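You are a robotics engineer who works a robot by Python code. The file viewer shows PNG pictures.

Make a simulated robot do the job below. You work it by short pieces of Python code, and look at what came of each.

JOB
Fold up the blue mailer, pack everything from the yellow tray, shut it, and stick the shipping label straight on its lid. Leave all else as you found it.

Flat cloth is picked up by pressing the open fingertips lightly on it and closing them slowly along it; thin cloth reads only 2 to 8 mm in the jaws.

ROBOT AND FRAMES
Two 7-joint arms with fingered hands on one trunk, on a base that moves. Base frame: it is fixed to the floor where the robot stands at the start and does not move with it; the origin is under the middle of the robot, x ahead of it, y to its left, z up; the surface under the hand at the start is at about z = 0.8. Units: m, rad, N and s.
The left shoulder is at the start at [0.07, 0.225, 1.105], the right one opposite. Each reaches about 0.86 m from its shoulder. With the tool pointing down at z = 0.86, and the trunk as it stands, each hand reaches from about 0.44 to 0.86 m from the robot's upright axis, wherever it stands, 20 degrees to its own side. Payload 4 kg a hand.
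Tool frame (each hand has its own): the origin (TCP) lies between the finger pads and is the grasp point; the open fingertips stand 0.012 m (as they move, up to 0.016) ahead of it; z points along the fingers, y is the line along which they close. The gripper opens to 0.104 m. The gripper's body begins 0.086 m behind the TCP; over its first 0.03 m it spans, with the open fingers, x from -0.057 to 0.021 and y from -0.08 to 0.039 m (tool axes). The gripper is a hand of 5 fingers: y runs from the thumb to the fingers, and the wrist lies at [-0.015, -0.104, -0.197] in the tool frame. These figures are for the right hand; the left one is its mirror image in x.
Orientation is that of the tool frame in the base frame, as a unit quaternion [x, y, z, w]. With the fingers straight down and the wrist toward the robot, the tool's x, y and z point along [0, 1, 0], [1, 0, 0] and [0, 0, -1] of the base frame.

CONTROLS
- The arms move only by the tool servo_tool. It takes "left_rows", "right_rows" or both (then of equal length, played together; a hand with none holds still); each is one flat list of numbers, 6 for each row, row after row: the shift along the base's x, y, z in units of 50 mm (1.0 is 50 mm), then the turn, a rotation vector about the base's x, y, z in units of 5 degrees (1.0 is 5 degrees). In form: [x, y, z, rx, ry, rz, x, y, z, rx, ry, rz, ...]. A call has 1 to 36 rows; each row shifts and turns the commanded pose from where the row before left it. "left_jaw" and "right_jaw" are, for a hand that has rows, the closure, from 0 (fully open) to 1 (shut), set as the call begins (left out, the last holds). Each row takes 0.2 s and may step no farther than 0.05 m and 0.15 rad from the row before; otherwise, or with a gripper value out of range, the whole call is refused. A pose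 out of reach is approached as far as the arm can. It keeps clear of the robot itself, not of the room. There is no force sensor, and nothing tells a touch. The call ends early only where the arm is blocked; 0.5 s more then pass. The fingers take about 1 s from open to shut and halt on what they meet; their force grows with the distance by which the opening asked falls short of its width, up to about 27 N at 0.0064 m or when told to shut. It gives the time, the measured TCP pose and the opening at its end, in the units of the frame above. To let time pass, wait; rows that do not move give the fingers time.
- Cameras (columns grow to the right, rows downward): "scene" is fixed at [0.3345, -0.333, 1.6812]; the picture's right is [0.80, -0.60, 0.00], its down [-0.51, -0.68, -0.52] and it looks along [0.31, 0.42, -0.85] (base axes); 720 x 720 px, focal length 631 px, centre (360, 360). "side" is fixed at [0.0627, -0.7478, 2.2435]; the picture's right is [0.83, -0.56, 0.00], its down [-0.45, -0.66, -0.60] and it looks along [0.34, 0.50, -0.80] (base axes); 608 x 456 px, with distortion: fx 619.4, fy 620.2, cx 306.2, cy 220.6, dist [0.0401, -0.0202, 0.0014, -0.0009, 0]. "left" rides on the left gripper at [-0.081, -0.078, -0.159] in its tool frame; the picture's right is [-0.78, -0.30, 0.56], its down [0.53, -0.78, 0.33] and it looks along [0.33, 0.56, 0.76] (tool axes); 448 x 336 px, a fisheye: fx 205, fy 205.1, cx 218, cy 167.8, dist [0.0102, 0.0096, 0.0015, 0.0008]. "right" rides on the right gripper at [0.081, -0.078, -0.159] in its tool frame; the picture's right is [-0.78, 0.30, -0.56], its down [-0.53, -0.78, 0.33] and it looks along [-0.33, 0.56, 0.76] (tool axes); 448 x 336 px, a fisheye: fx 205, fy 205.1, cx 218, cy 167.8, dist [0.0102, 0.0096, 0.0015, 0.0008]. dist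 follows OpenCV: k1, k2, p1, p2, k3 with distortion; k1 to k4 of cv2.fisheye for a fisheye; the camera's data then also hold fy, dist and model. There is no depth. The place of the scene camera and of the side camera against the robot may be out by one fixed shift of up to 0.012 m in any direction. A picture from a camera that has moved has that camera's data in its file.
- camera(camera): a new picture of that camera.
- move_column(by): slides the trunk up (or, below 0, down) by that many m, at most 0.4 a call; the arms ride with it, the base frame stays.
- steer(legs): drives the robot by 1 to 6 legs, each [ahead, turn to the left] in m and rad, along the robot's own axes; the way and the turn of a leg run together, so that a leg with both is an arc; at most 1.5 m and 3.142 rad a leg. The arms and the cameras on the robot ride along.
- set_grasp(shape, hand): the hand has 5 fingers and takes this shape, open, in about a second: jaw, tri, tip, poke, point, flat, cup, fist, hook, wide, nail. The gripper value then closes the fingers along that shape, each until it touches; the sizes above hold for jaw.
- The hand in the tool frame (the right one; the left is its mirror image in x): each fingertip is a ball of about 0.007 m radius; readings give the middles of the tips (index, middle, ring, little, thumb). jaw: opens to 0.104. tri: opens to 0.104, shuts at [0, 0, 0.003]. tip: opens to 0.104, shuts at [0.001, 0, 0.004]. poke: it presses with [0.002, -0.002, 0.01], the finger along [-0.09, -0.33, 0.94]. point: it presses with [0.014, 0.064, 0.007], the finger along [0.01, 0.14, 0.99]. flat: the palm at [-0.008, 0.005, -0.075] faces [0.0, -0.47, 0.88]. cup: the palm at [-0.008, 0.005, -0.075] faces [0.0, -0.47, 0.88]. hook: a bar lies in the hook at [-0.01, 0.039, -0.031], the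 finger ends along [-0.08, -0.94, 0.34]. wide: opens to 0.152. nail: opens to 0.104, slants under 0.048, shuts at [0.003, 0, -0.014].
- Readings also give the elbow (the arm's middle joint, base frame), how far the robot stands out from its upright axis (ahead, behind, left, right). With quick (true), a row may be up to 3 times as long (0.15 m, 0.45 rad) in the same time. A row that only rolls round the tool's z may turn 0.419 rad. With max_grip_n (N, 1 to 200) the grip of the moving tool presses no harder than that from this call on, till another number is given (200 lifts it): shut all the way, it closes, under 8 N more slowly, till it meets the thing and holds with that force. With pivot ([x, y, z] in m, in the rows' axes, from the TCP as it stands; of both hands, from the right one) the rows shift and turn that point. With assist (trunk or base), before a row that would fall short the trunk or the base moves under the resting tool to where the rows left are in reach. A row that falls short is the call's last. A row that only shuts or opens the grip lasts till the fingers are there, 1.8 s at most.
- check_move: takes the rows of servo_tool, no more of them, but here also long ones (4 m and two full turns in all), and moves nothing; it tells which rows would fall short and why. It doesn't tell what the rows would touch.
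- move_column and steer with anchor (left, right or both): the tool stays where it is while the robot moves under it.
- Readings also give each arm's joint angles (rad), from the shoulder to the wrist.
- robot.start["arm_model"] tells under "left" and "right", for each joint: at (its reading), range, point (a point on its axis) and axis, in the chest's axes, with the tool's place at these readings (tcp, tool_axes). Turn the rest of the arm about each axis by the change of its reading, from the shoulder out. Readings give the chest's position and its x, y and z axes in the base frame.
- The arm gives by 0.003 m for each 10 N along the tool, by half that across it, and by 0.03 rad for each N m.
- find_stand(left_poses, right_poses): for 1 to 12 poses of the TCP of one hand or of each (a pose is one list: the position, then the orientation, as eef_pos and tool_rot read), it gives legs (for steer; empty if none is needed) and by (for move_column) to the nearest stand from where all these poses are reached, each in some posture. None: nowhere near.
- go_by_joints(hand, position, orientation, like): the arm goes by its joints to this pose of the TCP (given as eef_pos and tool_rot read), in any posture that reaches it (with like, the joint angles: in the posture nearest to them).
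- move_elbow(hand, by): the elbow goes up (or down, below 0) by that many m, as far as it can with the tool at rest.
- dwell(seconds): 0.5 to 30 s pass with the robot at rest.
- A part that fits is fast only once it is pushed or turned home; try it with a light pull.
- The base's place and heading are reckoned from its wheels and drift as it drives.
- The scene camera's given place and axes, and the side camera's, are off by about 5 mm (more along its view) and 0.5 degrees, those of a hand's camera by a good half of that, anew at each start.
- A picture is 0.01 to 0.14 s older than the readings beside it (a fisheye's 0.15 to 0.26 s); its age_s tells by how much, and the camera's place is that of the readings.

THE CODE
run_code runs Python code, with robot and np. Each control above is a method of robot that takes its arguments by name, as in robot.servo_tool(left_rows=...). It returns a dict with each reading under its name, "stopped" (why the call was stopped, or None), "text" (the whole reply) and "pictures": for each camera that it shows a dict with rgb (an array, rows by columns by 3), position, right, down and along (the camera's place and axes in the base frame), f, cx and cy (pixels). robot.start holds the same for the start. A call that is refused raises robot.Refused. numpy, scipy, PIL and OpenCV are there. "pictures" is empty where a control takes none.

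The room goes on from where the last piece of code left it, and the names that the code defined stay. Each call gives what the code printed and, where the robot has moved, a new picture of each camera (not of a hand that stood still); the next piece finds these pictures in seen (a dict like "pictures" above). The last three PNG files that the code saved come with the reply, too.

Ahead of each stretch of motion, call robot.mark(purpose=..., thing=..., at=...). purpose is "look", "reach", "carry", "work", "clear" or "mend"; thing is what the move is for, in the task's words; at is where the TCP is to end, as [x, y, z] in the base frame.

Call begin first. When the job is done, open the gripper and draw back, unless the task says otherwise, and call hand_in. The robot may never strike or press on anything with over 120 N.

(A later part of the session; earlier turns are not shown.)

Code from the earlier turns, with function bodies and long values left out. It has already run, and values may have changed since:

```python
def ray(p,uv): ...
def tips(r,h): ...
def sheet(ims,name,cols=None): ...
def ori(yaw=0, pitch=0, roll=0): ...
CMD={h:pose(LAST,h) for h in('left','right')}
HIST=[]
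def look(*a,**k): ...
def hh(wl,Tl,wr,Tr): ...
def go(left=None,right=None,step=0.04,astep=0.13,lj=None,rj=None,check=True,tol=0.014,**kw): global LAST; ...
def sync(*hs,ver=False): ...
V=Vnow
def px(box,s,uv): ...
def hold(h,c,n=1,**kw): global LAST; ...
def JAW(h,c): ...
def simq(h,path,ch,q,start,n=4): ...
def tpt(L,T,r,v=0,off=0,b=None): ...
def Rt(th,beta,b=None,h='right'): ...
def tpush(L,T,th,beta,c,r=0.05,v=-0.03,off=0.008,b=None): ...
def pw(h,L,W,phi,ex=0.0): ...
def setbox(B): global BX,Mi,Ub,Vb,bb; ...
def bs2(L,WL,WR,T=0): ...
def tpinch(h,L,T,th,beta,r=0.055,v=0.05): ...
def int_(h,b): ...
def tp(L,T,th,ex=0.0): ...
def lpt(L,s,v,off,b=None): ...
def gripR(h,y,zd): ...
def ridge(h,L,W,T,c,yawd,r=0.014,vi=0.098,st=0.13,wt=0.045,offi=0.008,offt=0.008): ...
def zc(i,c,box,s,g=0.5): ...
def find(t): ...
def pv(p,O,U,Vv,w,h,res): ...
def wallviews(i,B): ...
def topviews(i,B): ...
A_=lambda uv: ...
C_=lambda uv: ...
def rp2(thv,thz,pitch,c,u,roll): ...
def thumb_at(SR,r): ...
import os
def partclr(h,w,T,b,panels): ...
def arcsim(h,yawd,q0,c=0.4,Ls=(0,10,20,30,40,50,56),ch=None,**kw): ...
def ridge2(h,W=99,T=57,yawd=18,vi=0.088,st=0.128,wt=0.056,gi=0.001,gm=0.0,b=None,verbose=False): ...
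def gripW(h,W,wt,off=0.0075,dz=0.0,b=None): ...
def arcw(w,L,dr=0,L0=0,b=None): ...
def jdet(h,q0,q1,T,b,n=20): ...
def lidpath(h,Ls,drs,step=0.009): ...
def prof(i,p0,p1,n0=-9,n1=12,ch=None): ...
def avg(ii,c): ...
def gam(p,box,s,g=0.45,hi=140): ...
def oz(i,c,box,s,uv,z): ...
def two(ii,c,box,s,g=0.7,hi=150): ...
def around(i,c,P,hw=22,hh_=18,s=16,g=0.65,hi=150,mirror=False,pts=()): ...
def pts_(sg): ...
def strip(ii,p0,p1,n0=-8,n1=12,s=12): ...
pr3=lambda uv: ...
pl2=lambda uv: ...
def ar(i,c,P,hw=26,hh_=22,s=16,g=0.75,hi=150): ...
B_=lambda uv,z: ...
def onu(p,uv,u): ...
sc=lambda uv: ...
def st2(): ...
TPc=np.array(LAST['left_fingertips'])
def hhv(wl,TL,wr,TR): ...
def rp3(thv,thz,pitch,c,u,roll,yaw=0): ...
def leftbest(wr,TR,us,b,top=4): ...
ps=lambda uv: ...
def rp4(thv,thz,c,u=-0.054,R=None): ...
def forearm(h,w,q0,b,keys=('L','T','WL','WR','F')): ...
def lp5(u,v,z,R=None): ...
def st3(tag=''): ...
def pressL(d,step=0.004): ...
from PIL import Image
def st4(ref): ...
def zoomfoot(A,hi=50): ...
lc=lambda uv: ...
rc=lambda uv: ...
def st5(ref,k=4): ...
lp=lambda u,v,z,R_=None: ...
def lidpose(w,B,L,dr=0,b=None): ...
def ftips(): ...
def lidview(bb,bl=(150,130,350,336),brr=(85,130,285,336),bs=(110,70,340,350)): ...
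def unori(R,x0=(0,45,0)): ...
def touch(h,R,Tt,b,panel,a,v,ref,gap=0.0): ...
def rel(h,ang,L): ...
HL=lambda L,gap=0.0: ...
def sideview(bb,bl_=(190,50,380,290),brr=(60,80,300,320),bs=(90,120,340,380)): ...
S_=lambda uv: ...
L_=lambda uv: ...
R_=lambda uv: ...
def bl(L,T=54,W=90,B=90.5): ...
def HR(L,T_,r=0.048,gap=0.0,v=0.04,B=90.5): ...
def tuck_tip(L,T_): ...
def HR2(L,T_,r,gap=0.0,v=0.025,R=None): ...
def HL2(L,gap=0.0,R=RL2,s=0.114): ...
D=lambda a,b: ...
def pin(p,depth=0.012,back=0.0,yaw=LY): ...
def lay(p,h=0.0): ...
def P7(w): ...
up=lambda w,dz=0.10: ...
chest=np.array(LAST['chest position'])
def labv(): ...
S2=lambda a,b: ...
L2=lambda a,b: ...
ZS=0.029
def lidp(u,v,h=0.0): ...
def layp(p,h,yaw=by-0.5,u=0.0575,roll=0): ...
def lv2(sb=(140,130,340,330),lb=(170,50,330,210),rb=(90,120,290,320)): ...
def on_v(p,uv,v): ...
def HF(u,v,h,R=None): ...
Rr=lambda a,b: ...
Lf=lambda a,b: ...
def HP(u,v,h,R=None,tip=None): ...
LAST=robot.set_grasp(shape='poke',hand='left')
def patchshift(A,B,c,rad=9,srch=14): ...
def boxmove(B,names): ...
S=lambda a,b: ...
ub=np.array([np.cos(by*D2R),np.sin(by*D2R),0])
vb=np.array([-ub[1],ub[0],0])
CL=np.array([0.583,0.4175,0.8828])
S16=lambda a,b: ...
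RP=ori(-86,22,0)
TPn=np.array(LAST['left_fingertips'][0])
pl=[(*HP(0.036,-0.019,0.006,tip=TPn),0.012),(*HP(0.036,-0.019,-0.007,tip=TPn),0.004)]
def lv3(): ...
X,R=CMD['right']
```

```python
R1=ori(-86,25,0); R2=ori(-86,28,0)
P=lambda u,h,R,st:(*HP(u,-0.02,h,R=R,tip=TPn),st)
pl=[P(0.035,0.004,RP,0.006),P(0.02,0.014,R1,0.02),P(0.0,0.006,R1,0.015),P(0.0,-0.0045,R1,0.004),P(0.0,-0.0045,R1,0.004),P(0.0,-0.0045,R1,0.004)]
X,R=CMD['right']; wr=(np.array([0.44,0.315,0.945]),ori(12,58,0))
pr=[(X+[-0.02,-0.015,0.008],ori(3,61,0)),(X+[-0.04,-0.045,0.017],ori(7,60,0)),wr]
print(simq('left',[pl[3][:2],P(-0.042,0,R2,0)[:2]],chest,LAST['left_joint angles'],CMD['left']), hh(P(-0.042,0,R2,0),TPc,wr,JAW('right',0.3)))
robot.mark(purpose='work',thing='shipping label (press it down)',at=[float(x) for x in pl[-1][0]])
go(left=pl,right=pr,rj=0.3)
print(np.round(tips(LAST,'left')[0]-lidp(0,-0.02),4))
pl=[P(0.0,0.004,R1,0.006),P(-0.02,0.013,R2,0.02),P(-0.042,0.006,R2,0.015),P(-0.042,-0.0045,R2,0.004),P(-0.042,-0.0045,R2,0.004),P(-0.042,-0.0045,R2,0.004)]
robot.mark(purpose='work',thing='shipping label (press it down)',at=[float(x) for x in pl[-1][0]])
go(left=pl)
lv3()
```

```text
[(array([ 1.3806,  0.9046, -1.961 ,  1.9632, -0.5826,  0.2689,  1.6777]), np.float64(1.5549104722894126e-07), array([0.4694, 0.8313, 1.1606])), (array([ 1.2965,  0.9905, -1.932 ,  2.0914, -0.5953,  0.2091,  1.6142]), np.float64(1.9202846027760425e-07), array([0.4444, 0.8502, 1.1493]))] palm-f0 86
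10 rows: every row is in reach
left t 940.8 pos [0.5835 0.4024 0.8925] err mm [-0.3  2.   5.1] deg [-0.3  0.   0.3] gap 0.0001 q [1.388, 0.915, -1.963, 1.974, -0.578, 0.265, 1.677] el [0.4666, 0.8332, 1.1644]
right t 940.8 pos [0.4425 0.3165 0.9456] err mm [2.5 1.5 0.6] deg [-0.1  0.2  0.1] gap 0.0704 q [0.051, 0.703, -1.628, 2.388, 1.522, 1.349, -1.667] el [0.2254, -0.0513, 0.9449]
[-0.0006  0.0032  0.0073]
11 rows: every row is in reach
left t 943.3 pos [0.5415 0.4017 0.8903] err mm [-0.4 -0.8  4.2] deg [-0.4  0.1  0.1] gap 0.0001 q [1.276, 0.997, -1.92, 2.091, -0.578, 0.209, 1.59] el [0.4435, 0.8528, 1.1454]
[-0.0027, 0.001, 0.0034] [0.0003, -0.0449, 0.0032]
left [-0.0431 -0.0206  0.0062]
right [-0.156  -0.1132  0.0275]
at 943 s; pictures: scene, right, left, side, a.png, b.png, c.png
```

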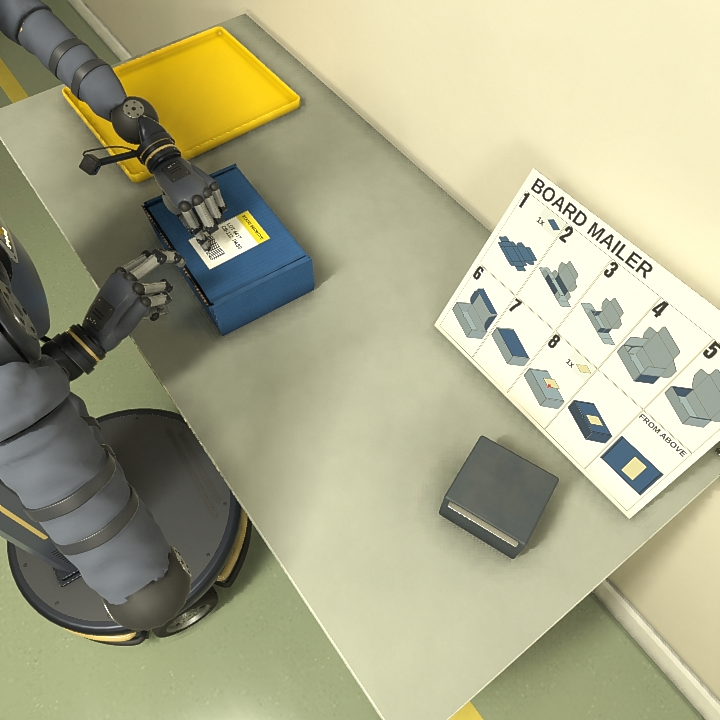

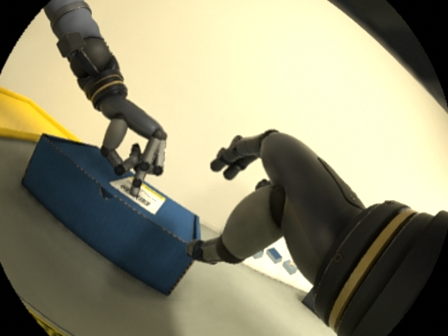

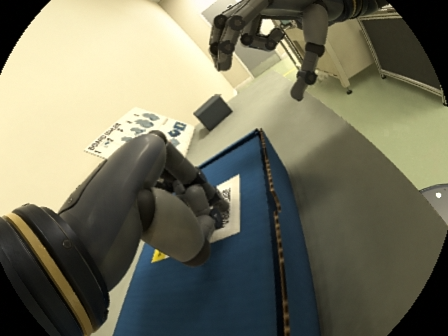

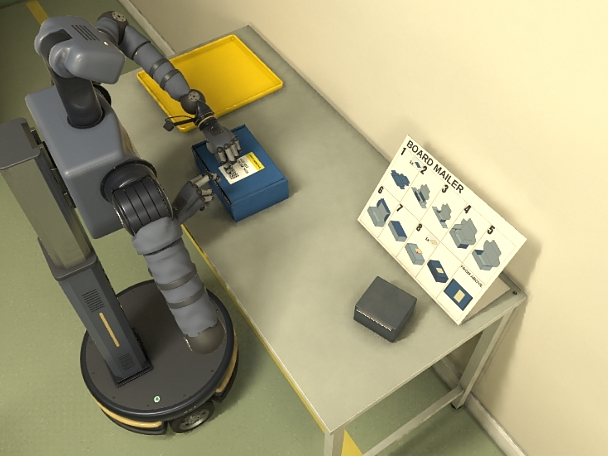

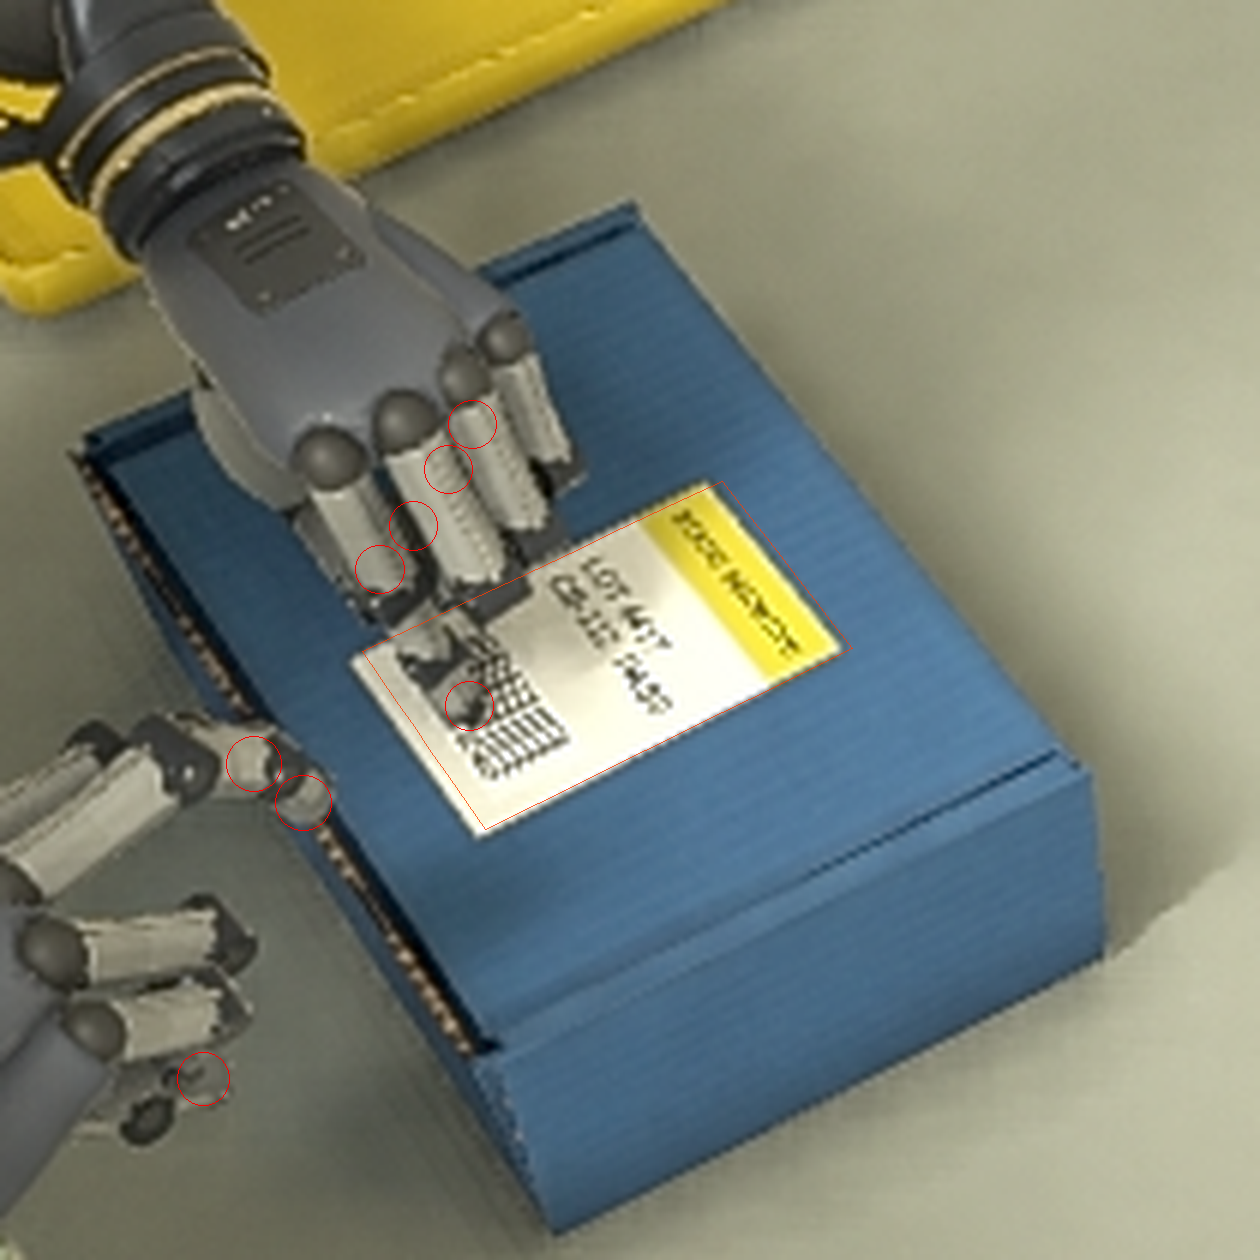

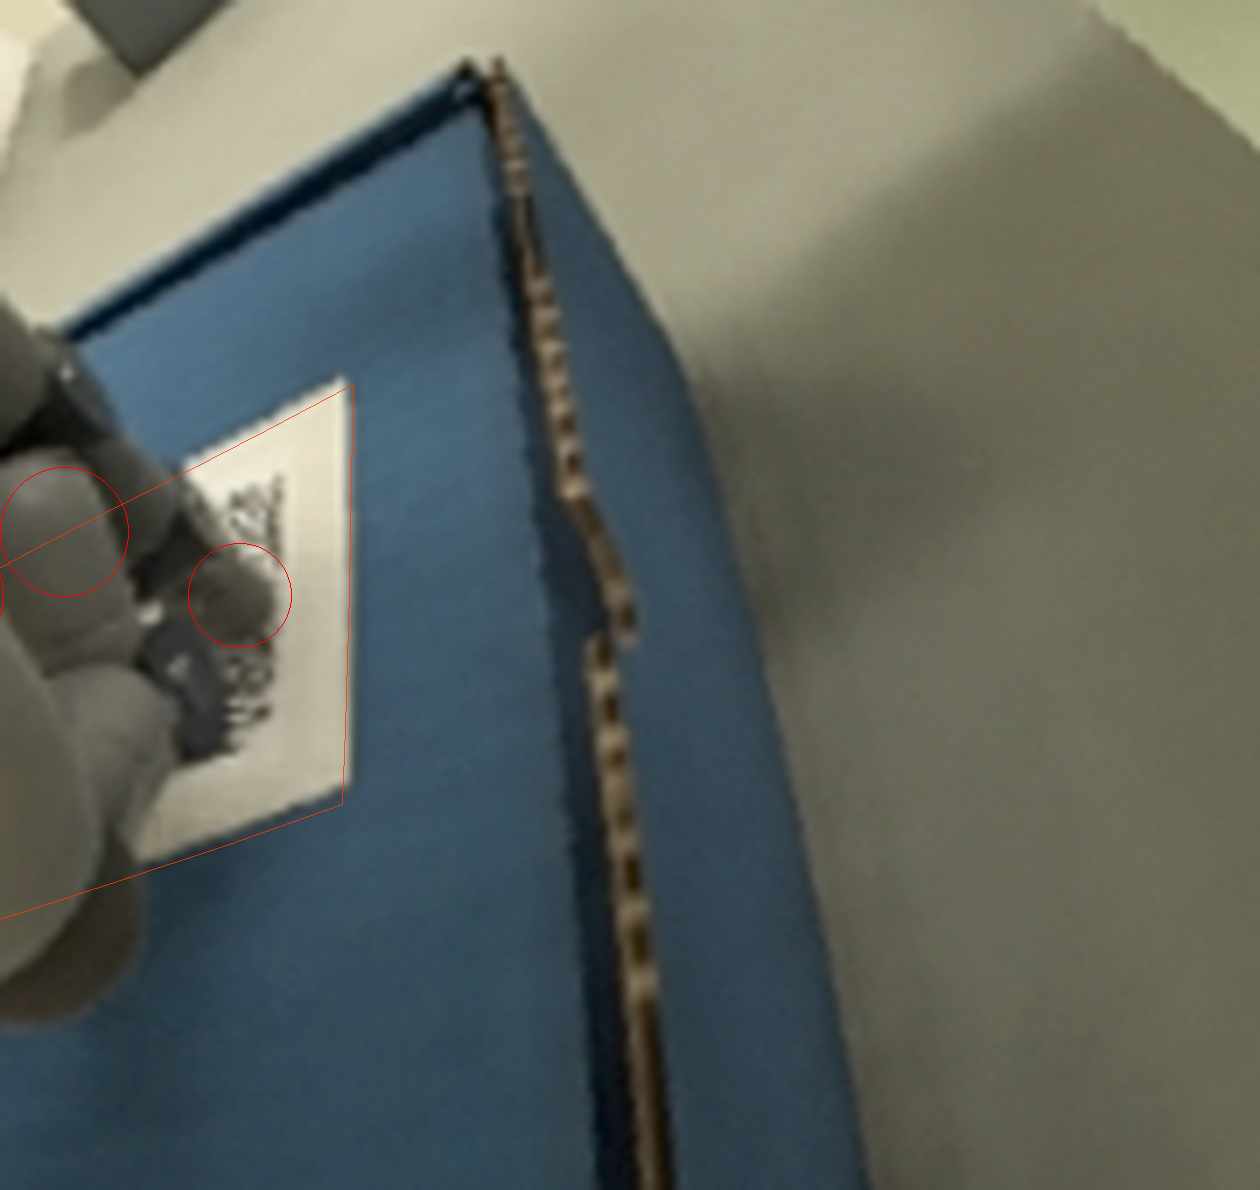

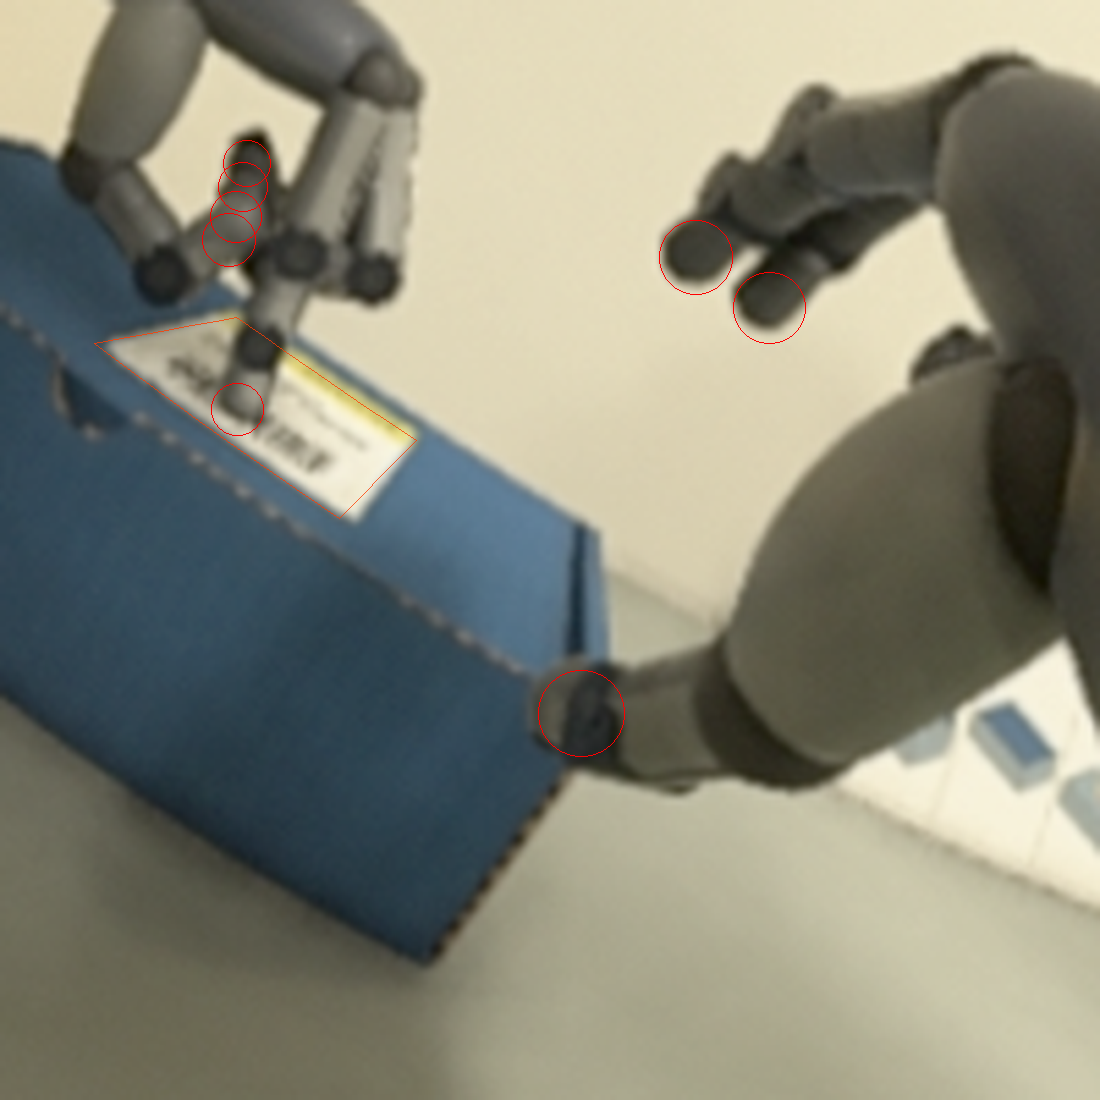

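```python
pl=[P(-0.042,0.005,R2,0.005),(*HP(-0.02,0.03,0.04,R=R2,tip=TPn),0.025),(*HP(0.02,0.085,0.055,R=R2,tip=TPn),0.03)]
robot.mark(purpose='clear',thing='shipping label',at=[float(x) for x in pl[-1][0]])
go(left=pl)
n0=len(HIST)
for i in range(5): look()
I6=list(range(n0+1,n0+5)); Ps6=avg(I6,'scene'); Pl6=avg(I6,'left'); Pr6=avg(I6,'right')
gam(Ps6,(130,150,330,345),7,0.8,255).save('a.png'); gam(Pl6,(190,80,400,300),6,0.7,255).save('b.png'); gam(Pr6,(85,150,215,250),12,0.7,255).save('c.png')
```

```text
8 rows: every row is in reach
left t 945.3 pos [0.6068 0.5037 0.9502] err mm [-2.1 -0.7  2.8] deg [-0.2  0.1  0.2] gap 0.0001 q [1.414, 1.199, -1.819, 1.923, -0.463, 0.635, 1.569] el [0.3974, 0.8873, 1.1819]
at 945 s; pictures: scene, left, side, a.png, b.png, c.png
```

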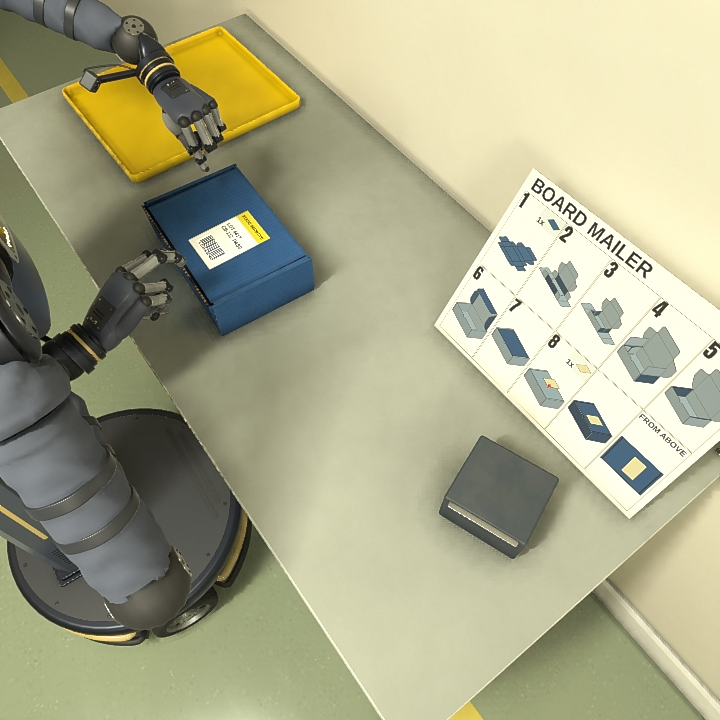

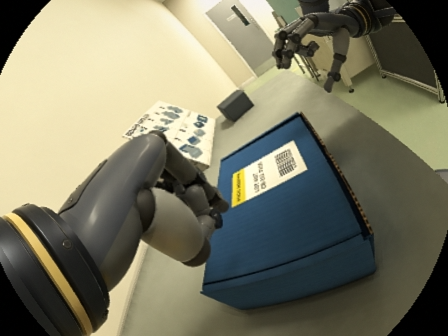

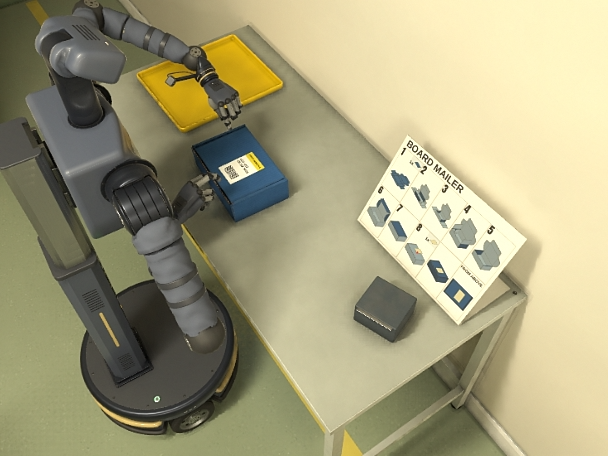

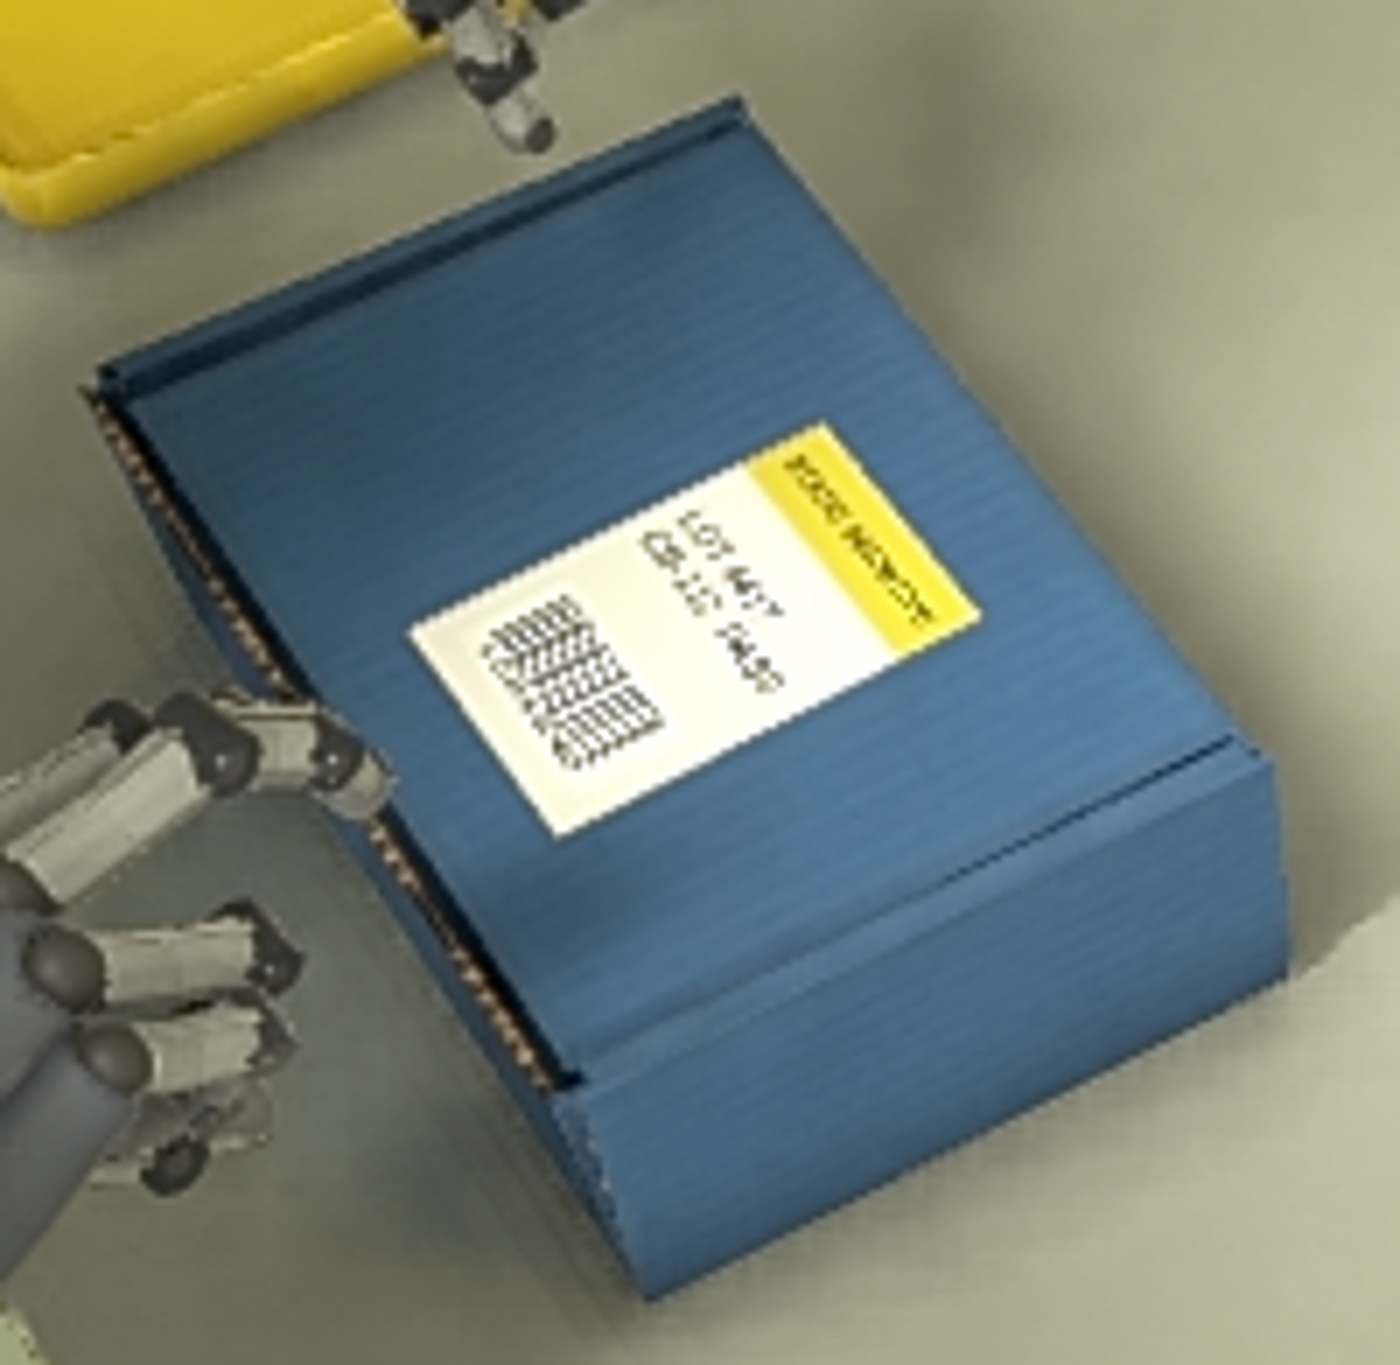

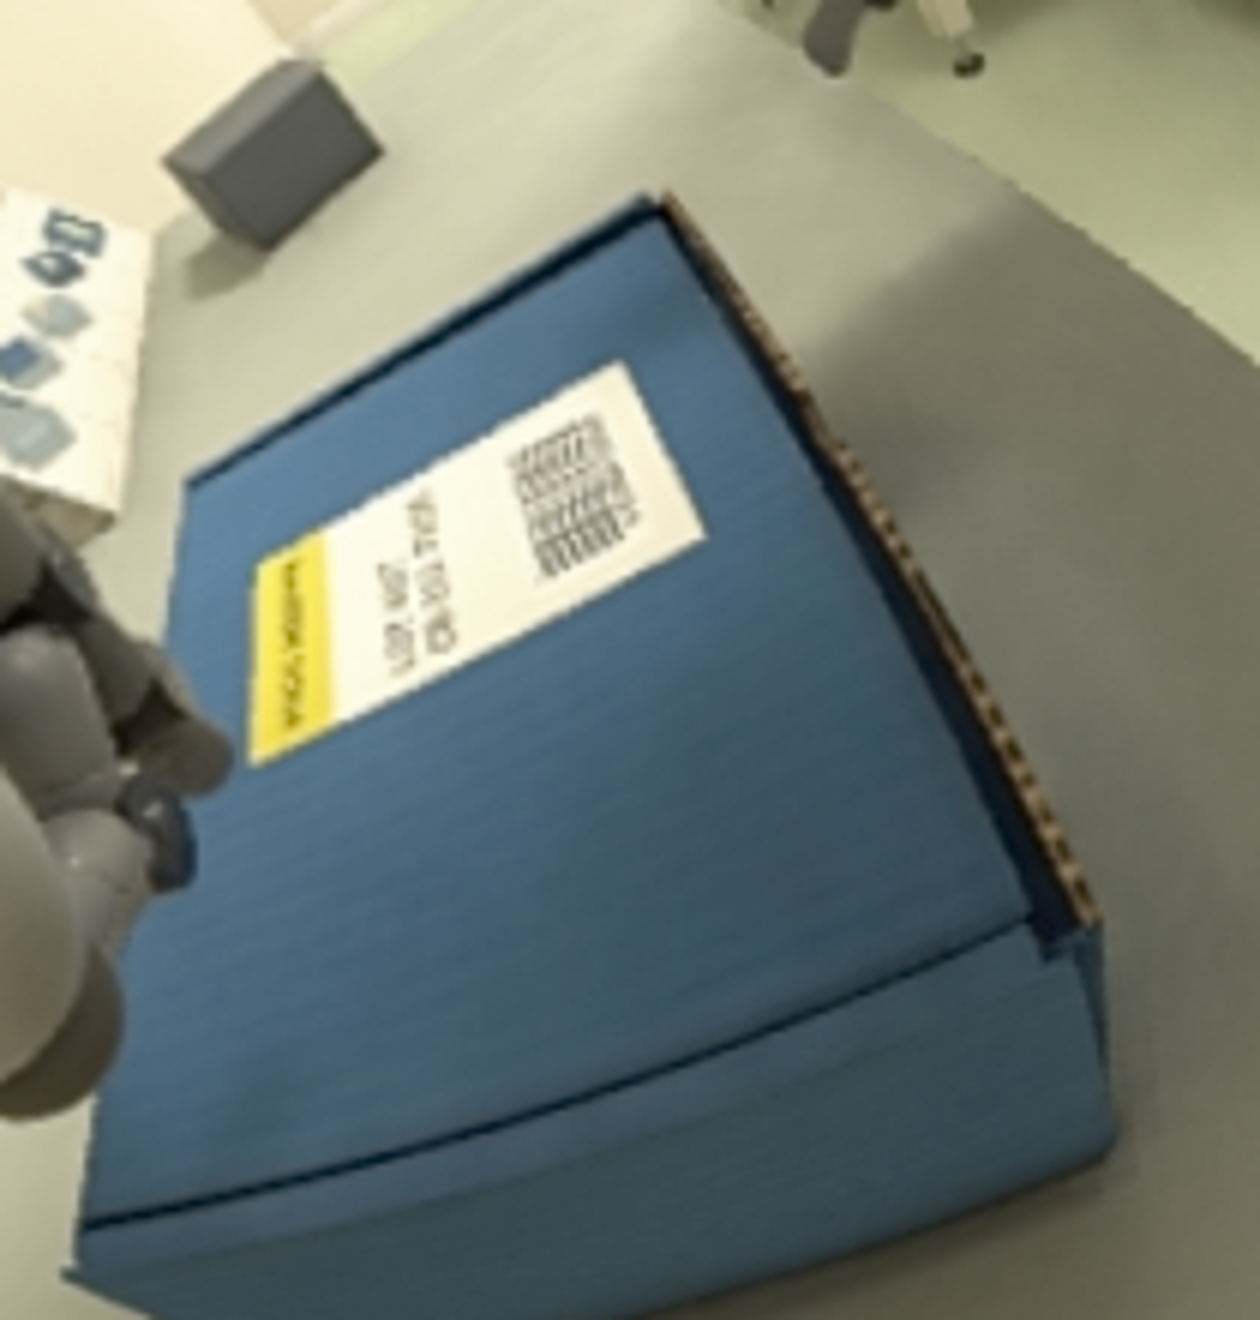

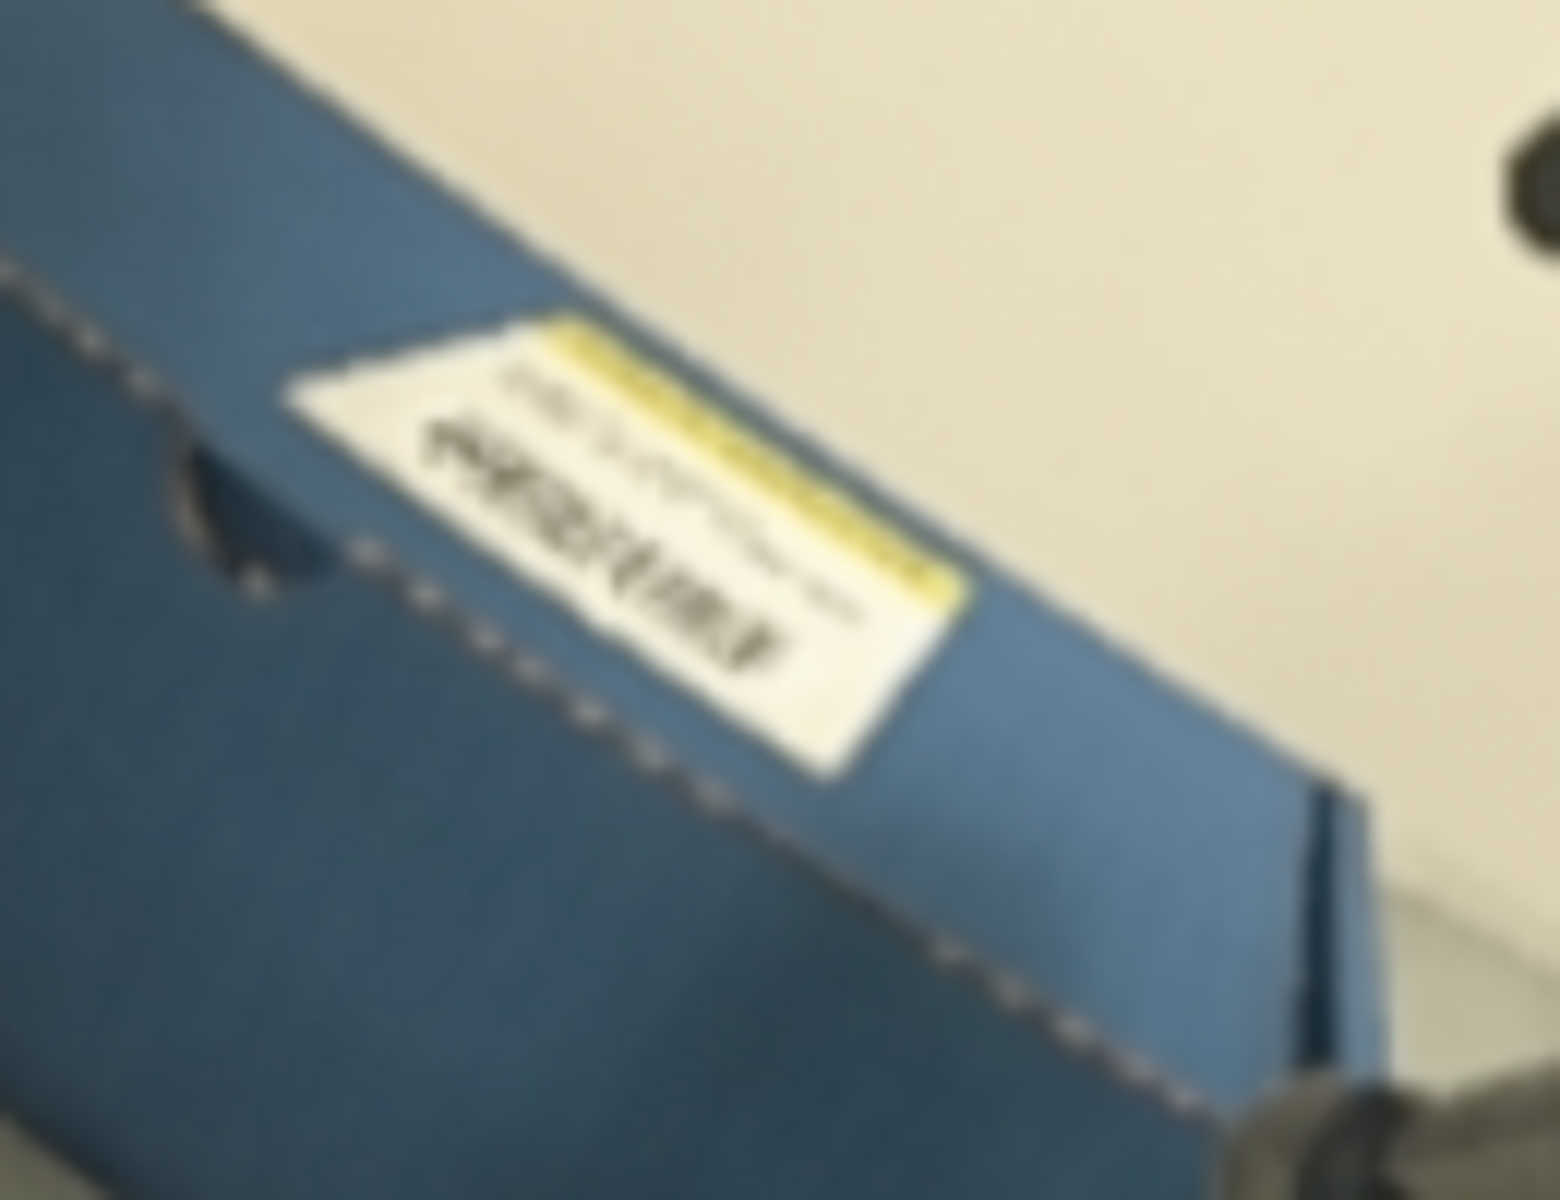

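```python
nz=np.array([0,0,1.0])-ZS*ub; nz/=np.linalg.norm(nz)
def onlid(p,uv):
    d=ray(p,uv); t=((CL-p['position'])@nz)/(d@nz); Q=p['position']+t*d-CL; return np.array([Q@ub,Q@vb])
S=lambda a,b:px((130,150),7,(a,b)); Lq=lambda a,b:px((190,80),6,(a,b))
for nm,p,lab,lid in (('scene',Ps6,[S(821,419),S(984,615),S(557,839),S(404,631)],[S(748,118),S(1236,737),S(566,1070),S(130,403)]),('left',Pl6,[Lq(249,768),Lq(257,562),Lq(621,360),Lq(706,537)],[Lq(82,1226),Lq(187,491),Lq(657,216),Lq(1030,912)])):
    A=np.array([onlid(p,x) for x in lab]); B=np.array([onlid(p,x) for x in lid])
    def ang(Q):
        a=[Q[0]-Q[3],Q[1]-Q[2]]; b=[Q[0]-Q[1],Q[3]-Q[2]]
        return np.round([np.degrees(np.arctan2(d[1],d[0])) for d in a]+[np.degrees(np.arctan2(d[1],d[0]))-90 for d in b],1)
    print(nm,'label',ang(A),'lid',ang(B),'skew',round(ang(A).mean()-ang(B).mean(),2),'offset mm',np.round((A.mean(0)-B.mean(0))*1e3,1))
a=robot.start['pictures']['scene']['rgb']; b=Ps6['rgb'].astype(np.uint8)
sheet([Image.fromarray(a).resize((960,960)),Image.fromarray(b).resize((960,960))],'a.png')
a=robot.start['pictures']['side']['rgb']; b=V['side']['rgb']
sheet([Image.fromarray(a).resize((960,720)),Image.fromarray(b).resize((960,720))],'b.png')
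if os.path.exists('c.png'): os.remove('c.png')
```

```text
scene label [2.1 1.8 1.7 1.5] lid [ 0.7 -0.7 -0.3 -0.3] skew 1.92 offset mm [ -3.2 -21. ]
left label [1.8 0.8 1.2 1.5] lid [ 1.   0.7  0.3 -0. ] skew 0.82 offset mm [ -2.2 -23.4]
at 945 s; pictures: a.png, b.png
```

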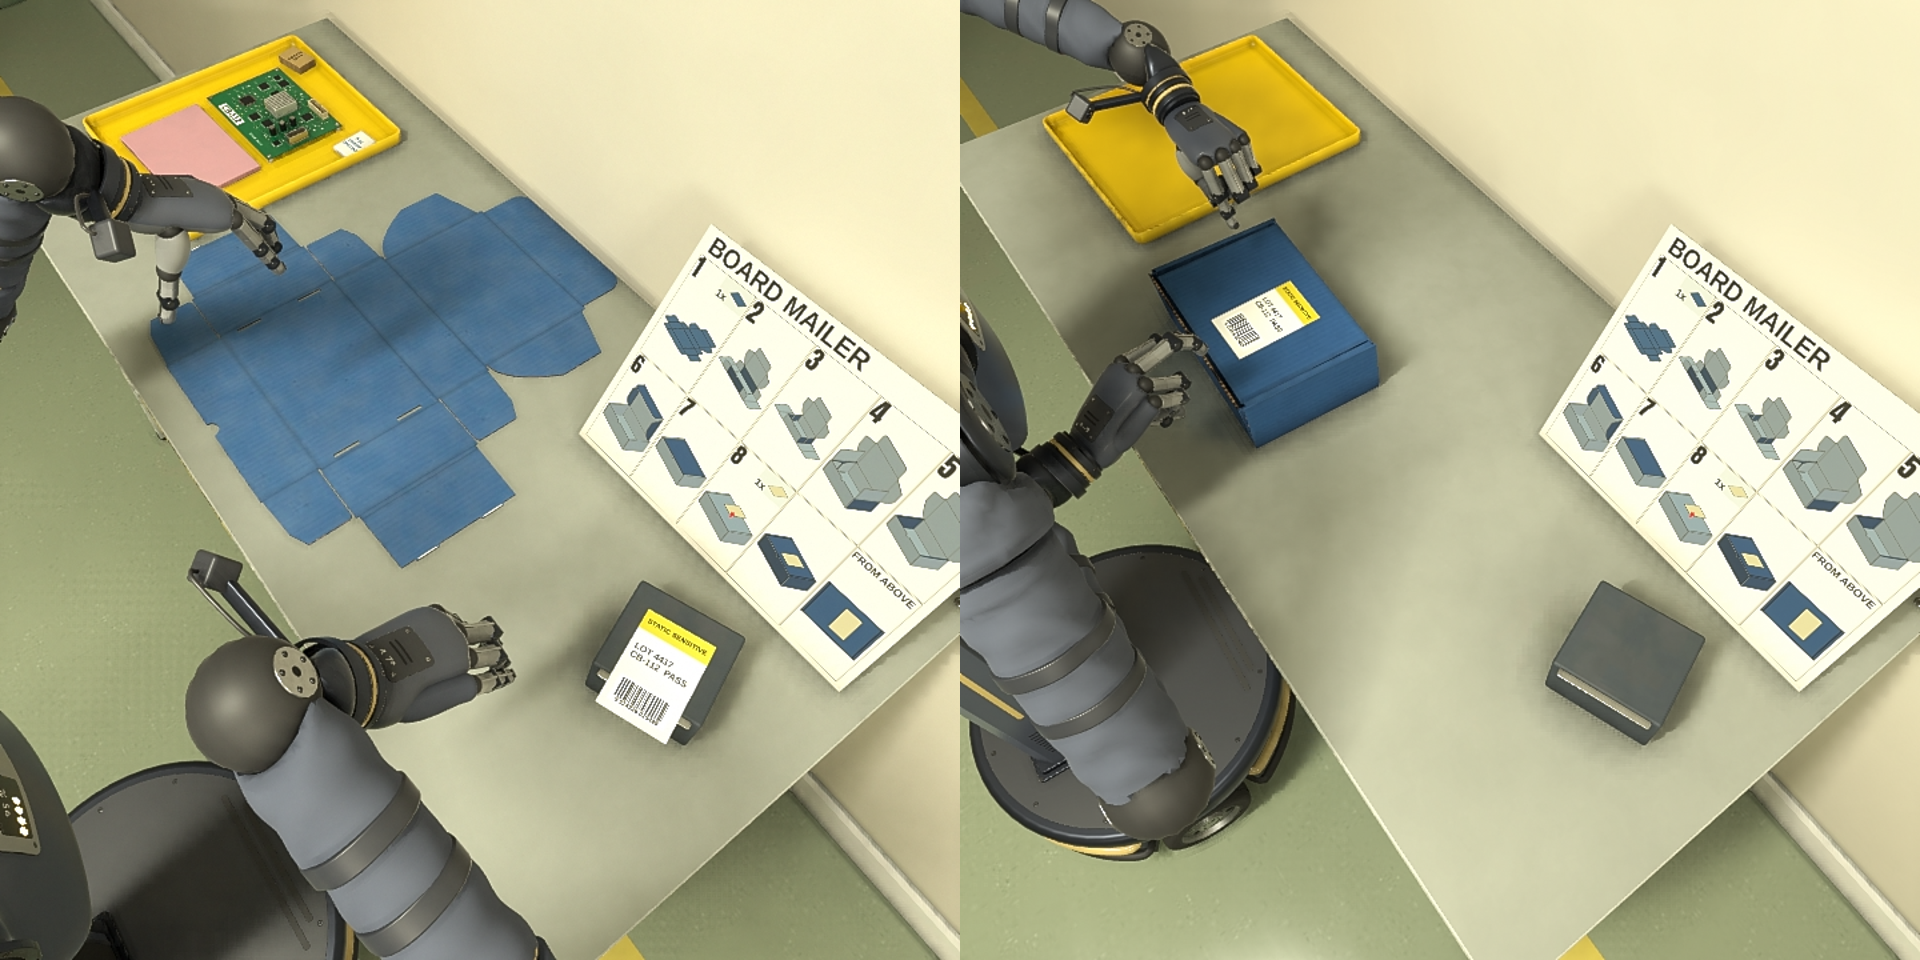

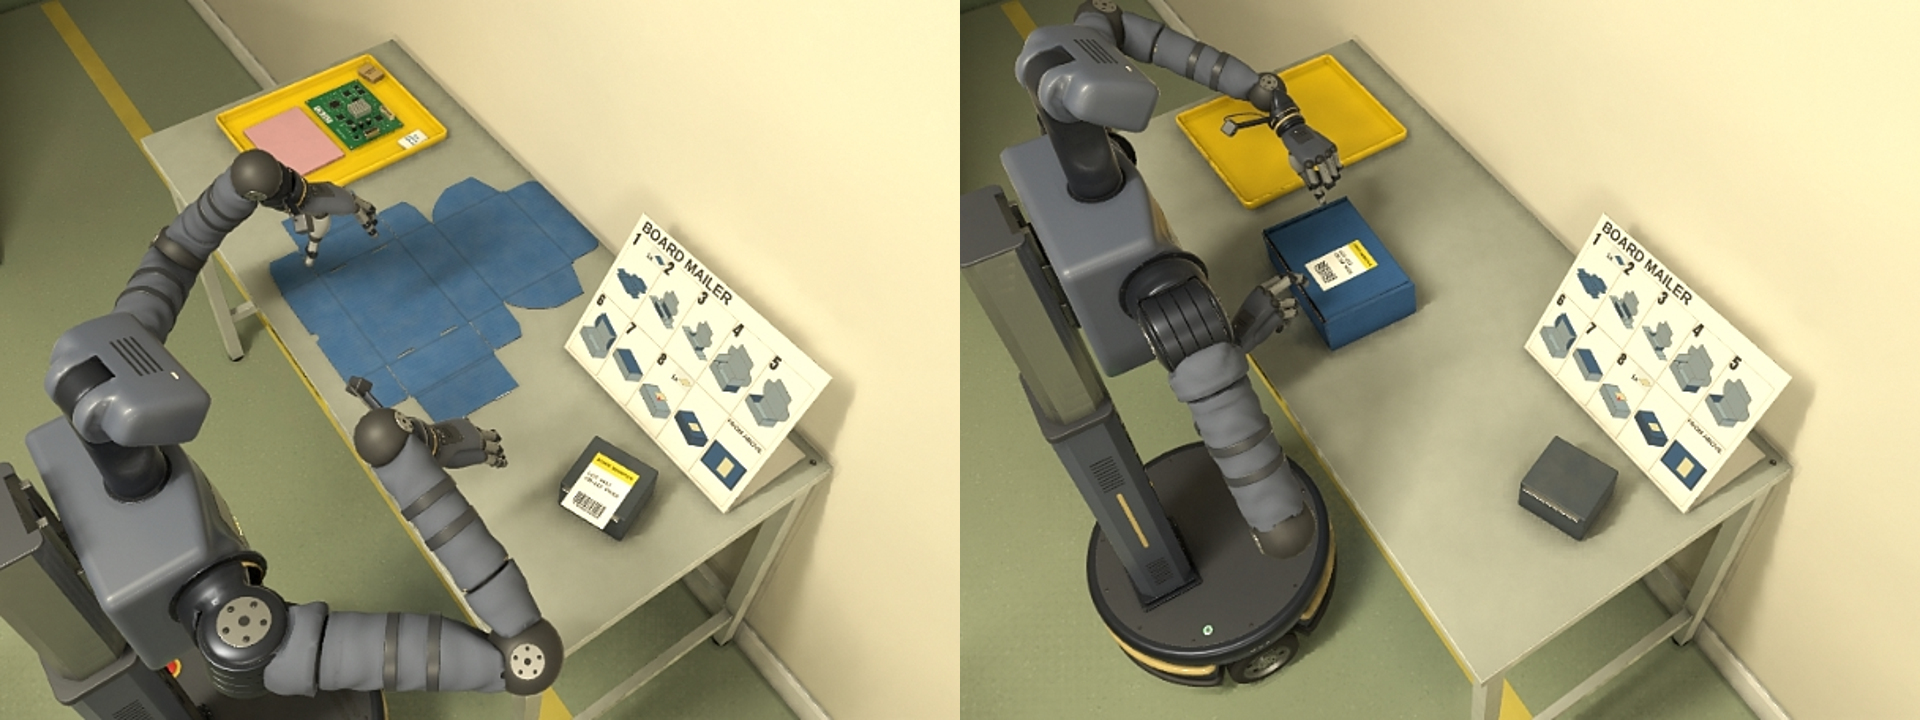

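```python
wl=(np.array([0.57,0.63,1.05]),ori(-78,28,0)); wr=(np.array([0.47,0.14,1.01]),ori(14,55,0))
robot.mark(purpose='clear',thing='blue mailer',at=[float(x) for x in wl[0]])
go(left=[wl],right=[wr],rj=0.0,step=0.035)
LAST=robot.set_grasp(shape='jaw',hand='left')
LAST=robot.dwell(seconds=5); sync()
print(LAST['left_finger_gap'],LAST['right_finger_gap'])
n0=len(HIST)
for i in range(4): look()
I7=list(range(n0,n0+4)); Ps7=avg(I7,'scene')
gam(Ps7,(130,150,330,345),7,0.7,240).save('a.png'); gam(avg(I7,'side'),(180,110,300,230),10,0.7,240).save('b.png'); gam(avg(I7,'right'),(0,90,200,290),6,0.6,230).save('c.png')
print(np.abs(Ps7['rgb'][205:300,200:320]-Ps6['rgb'][205:300,200:320]).mean())
```

```text
6 rows: right hand would fall short: row 2, 3, 4, 5, 6 (row 2: joint 4 at its end (1 is at the shoulder); short by 0.011 m and 0.0 rad; the last pose is in reach with the trunk moved by 0.05 m; with assist the robot looks for a place from which the rows are in reach)
Traceback (most recent call last):
  File "code581", line 3, in <module>
    go(left=[wl],right=[wr],rj=0.0,step=0.035)
    ~~^^^^^^^^^^^^^^^^^^^^^^^^^^^^^^^^^^^^^^^^
  File "code37", line 5, in go
    if check and not chk(left,right,step,astep): raise RuntimeError('would fall short')
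                                                 ^^^^^^^^^^^^^^^^^^^^^^^^^^^^^^^^^^^^^^
RuntimeError: would fall short
at 945 s; pictures: scene, side
```

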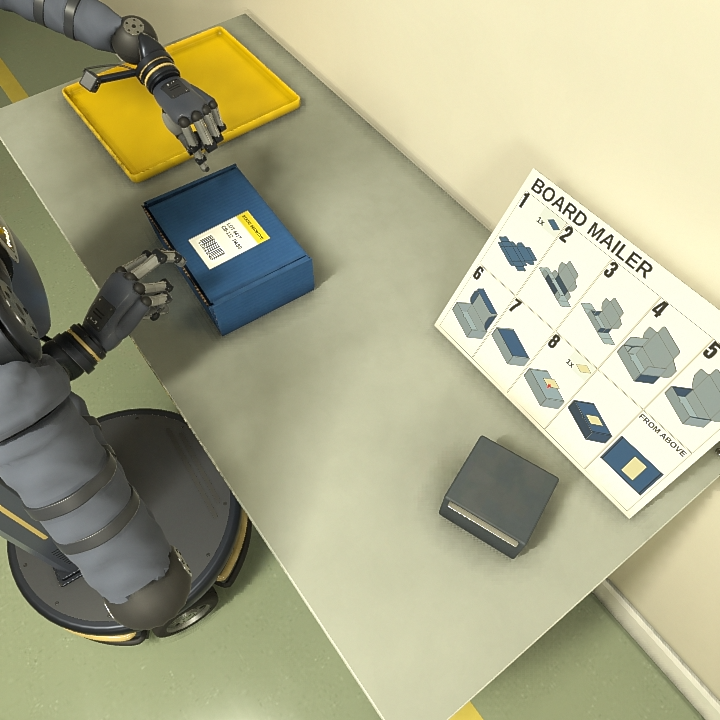

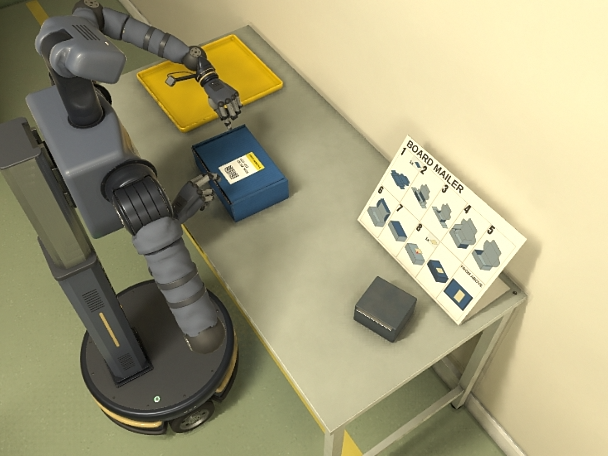

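```python
robot.mark(purpose='clear',thing='blue mailer',at=[float(x) for x in CMD['left'][0]+[0,0,0.15]])
LAST=robot.move_column(by=0.15)
LAST=robot.set_grasp(shape='jaw',hand='left')
LAST=robot.servo_tool(right_rows=[0]*6,right_jaw=0.0)
LAST=robot.dwell(seconds=5); sync()
print(LAST['left_finger_gap'],LAST['right_finger_gap'],LAST['left_eef_pos'],LAST['right_eef_pos'])
n0=len(HIST)
for i in range(4): look()
I7=list(range(n0,n0+4)); Ps7=avg(I7,'scene')
gam(Ps7,(130,150,330,345),7,0.7,240).save('a.png'); gam(avg(I7,'left'),(200,90,380,300),6,0.7,240).save('b.png'); gam(avg(I7,'right'),(0,136,200,336),6,0.6,230).save('c.png')
```

```text
0.0959 0.1036 [0.6063, 0.5029, 1.0997] [0.442, 0.3168, 1.0944]
at 971 s; pictures: scene, right, left, side, a.png, b.png, c.png
```

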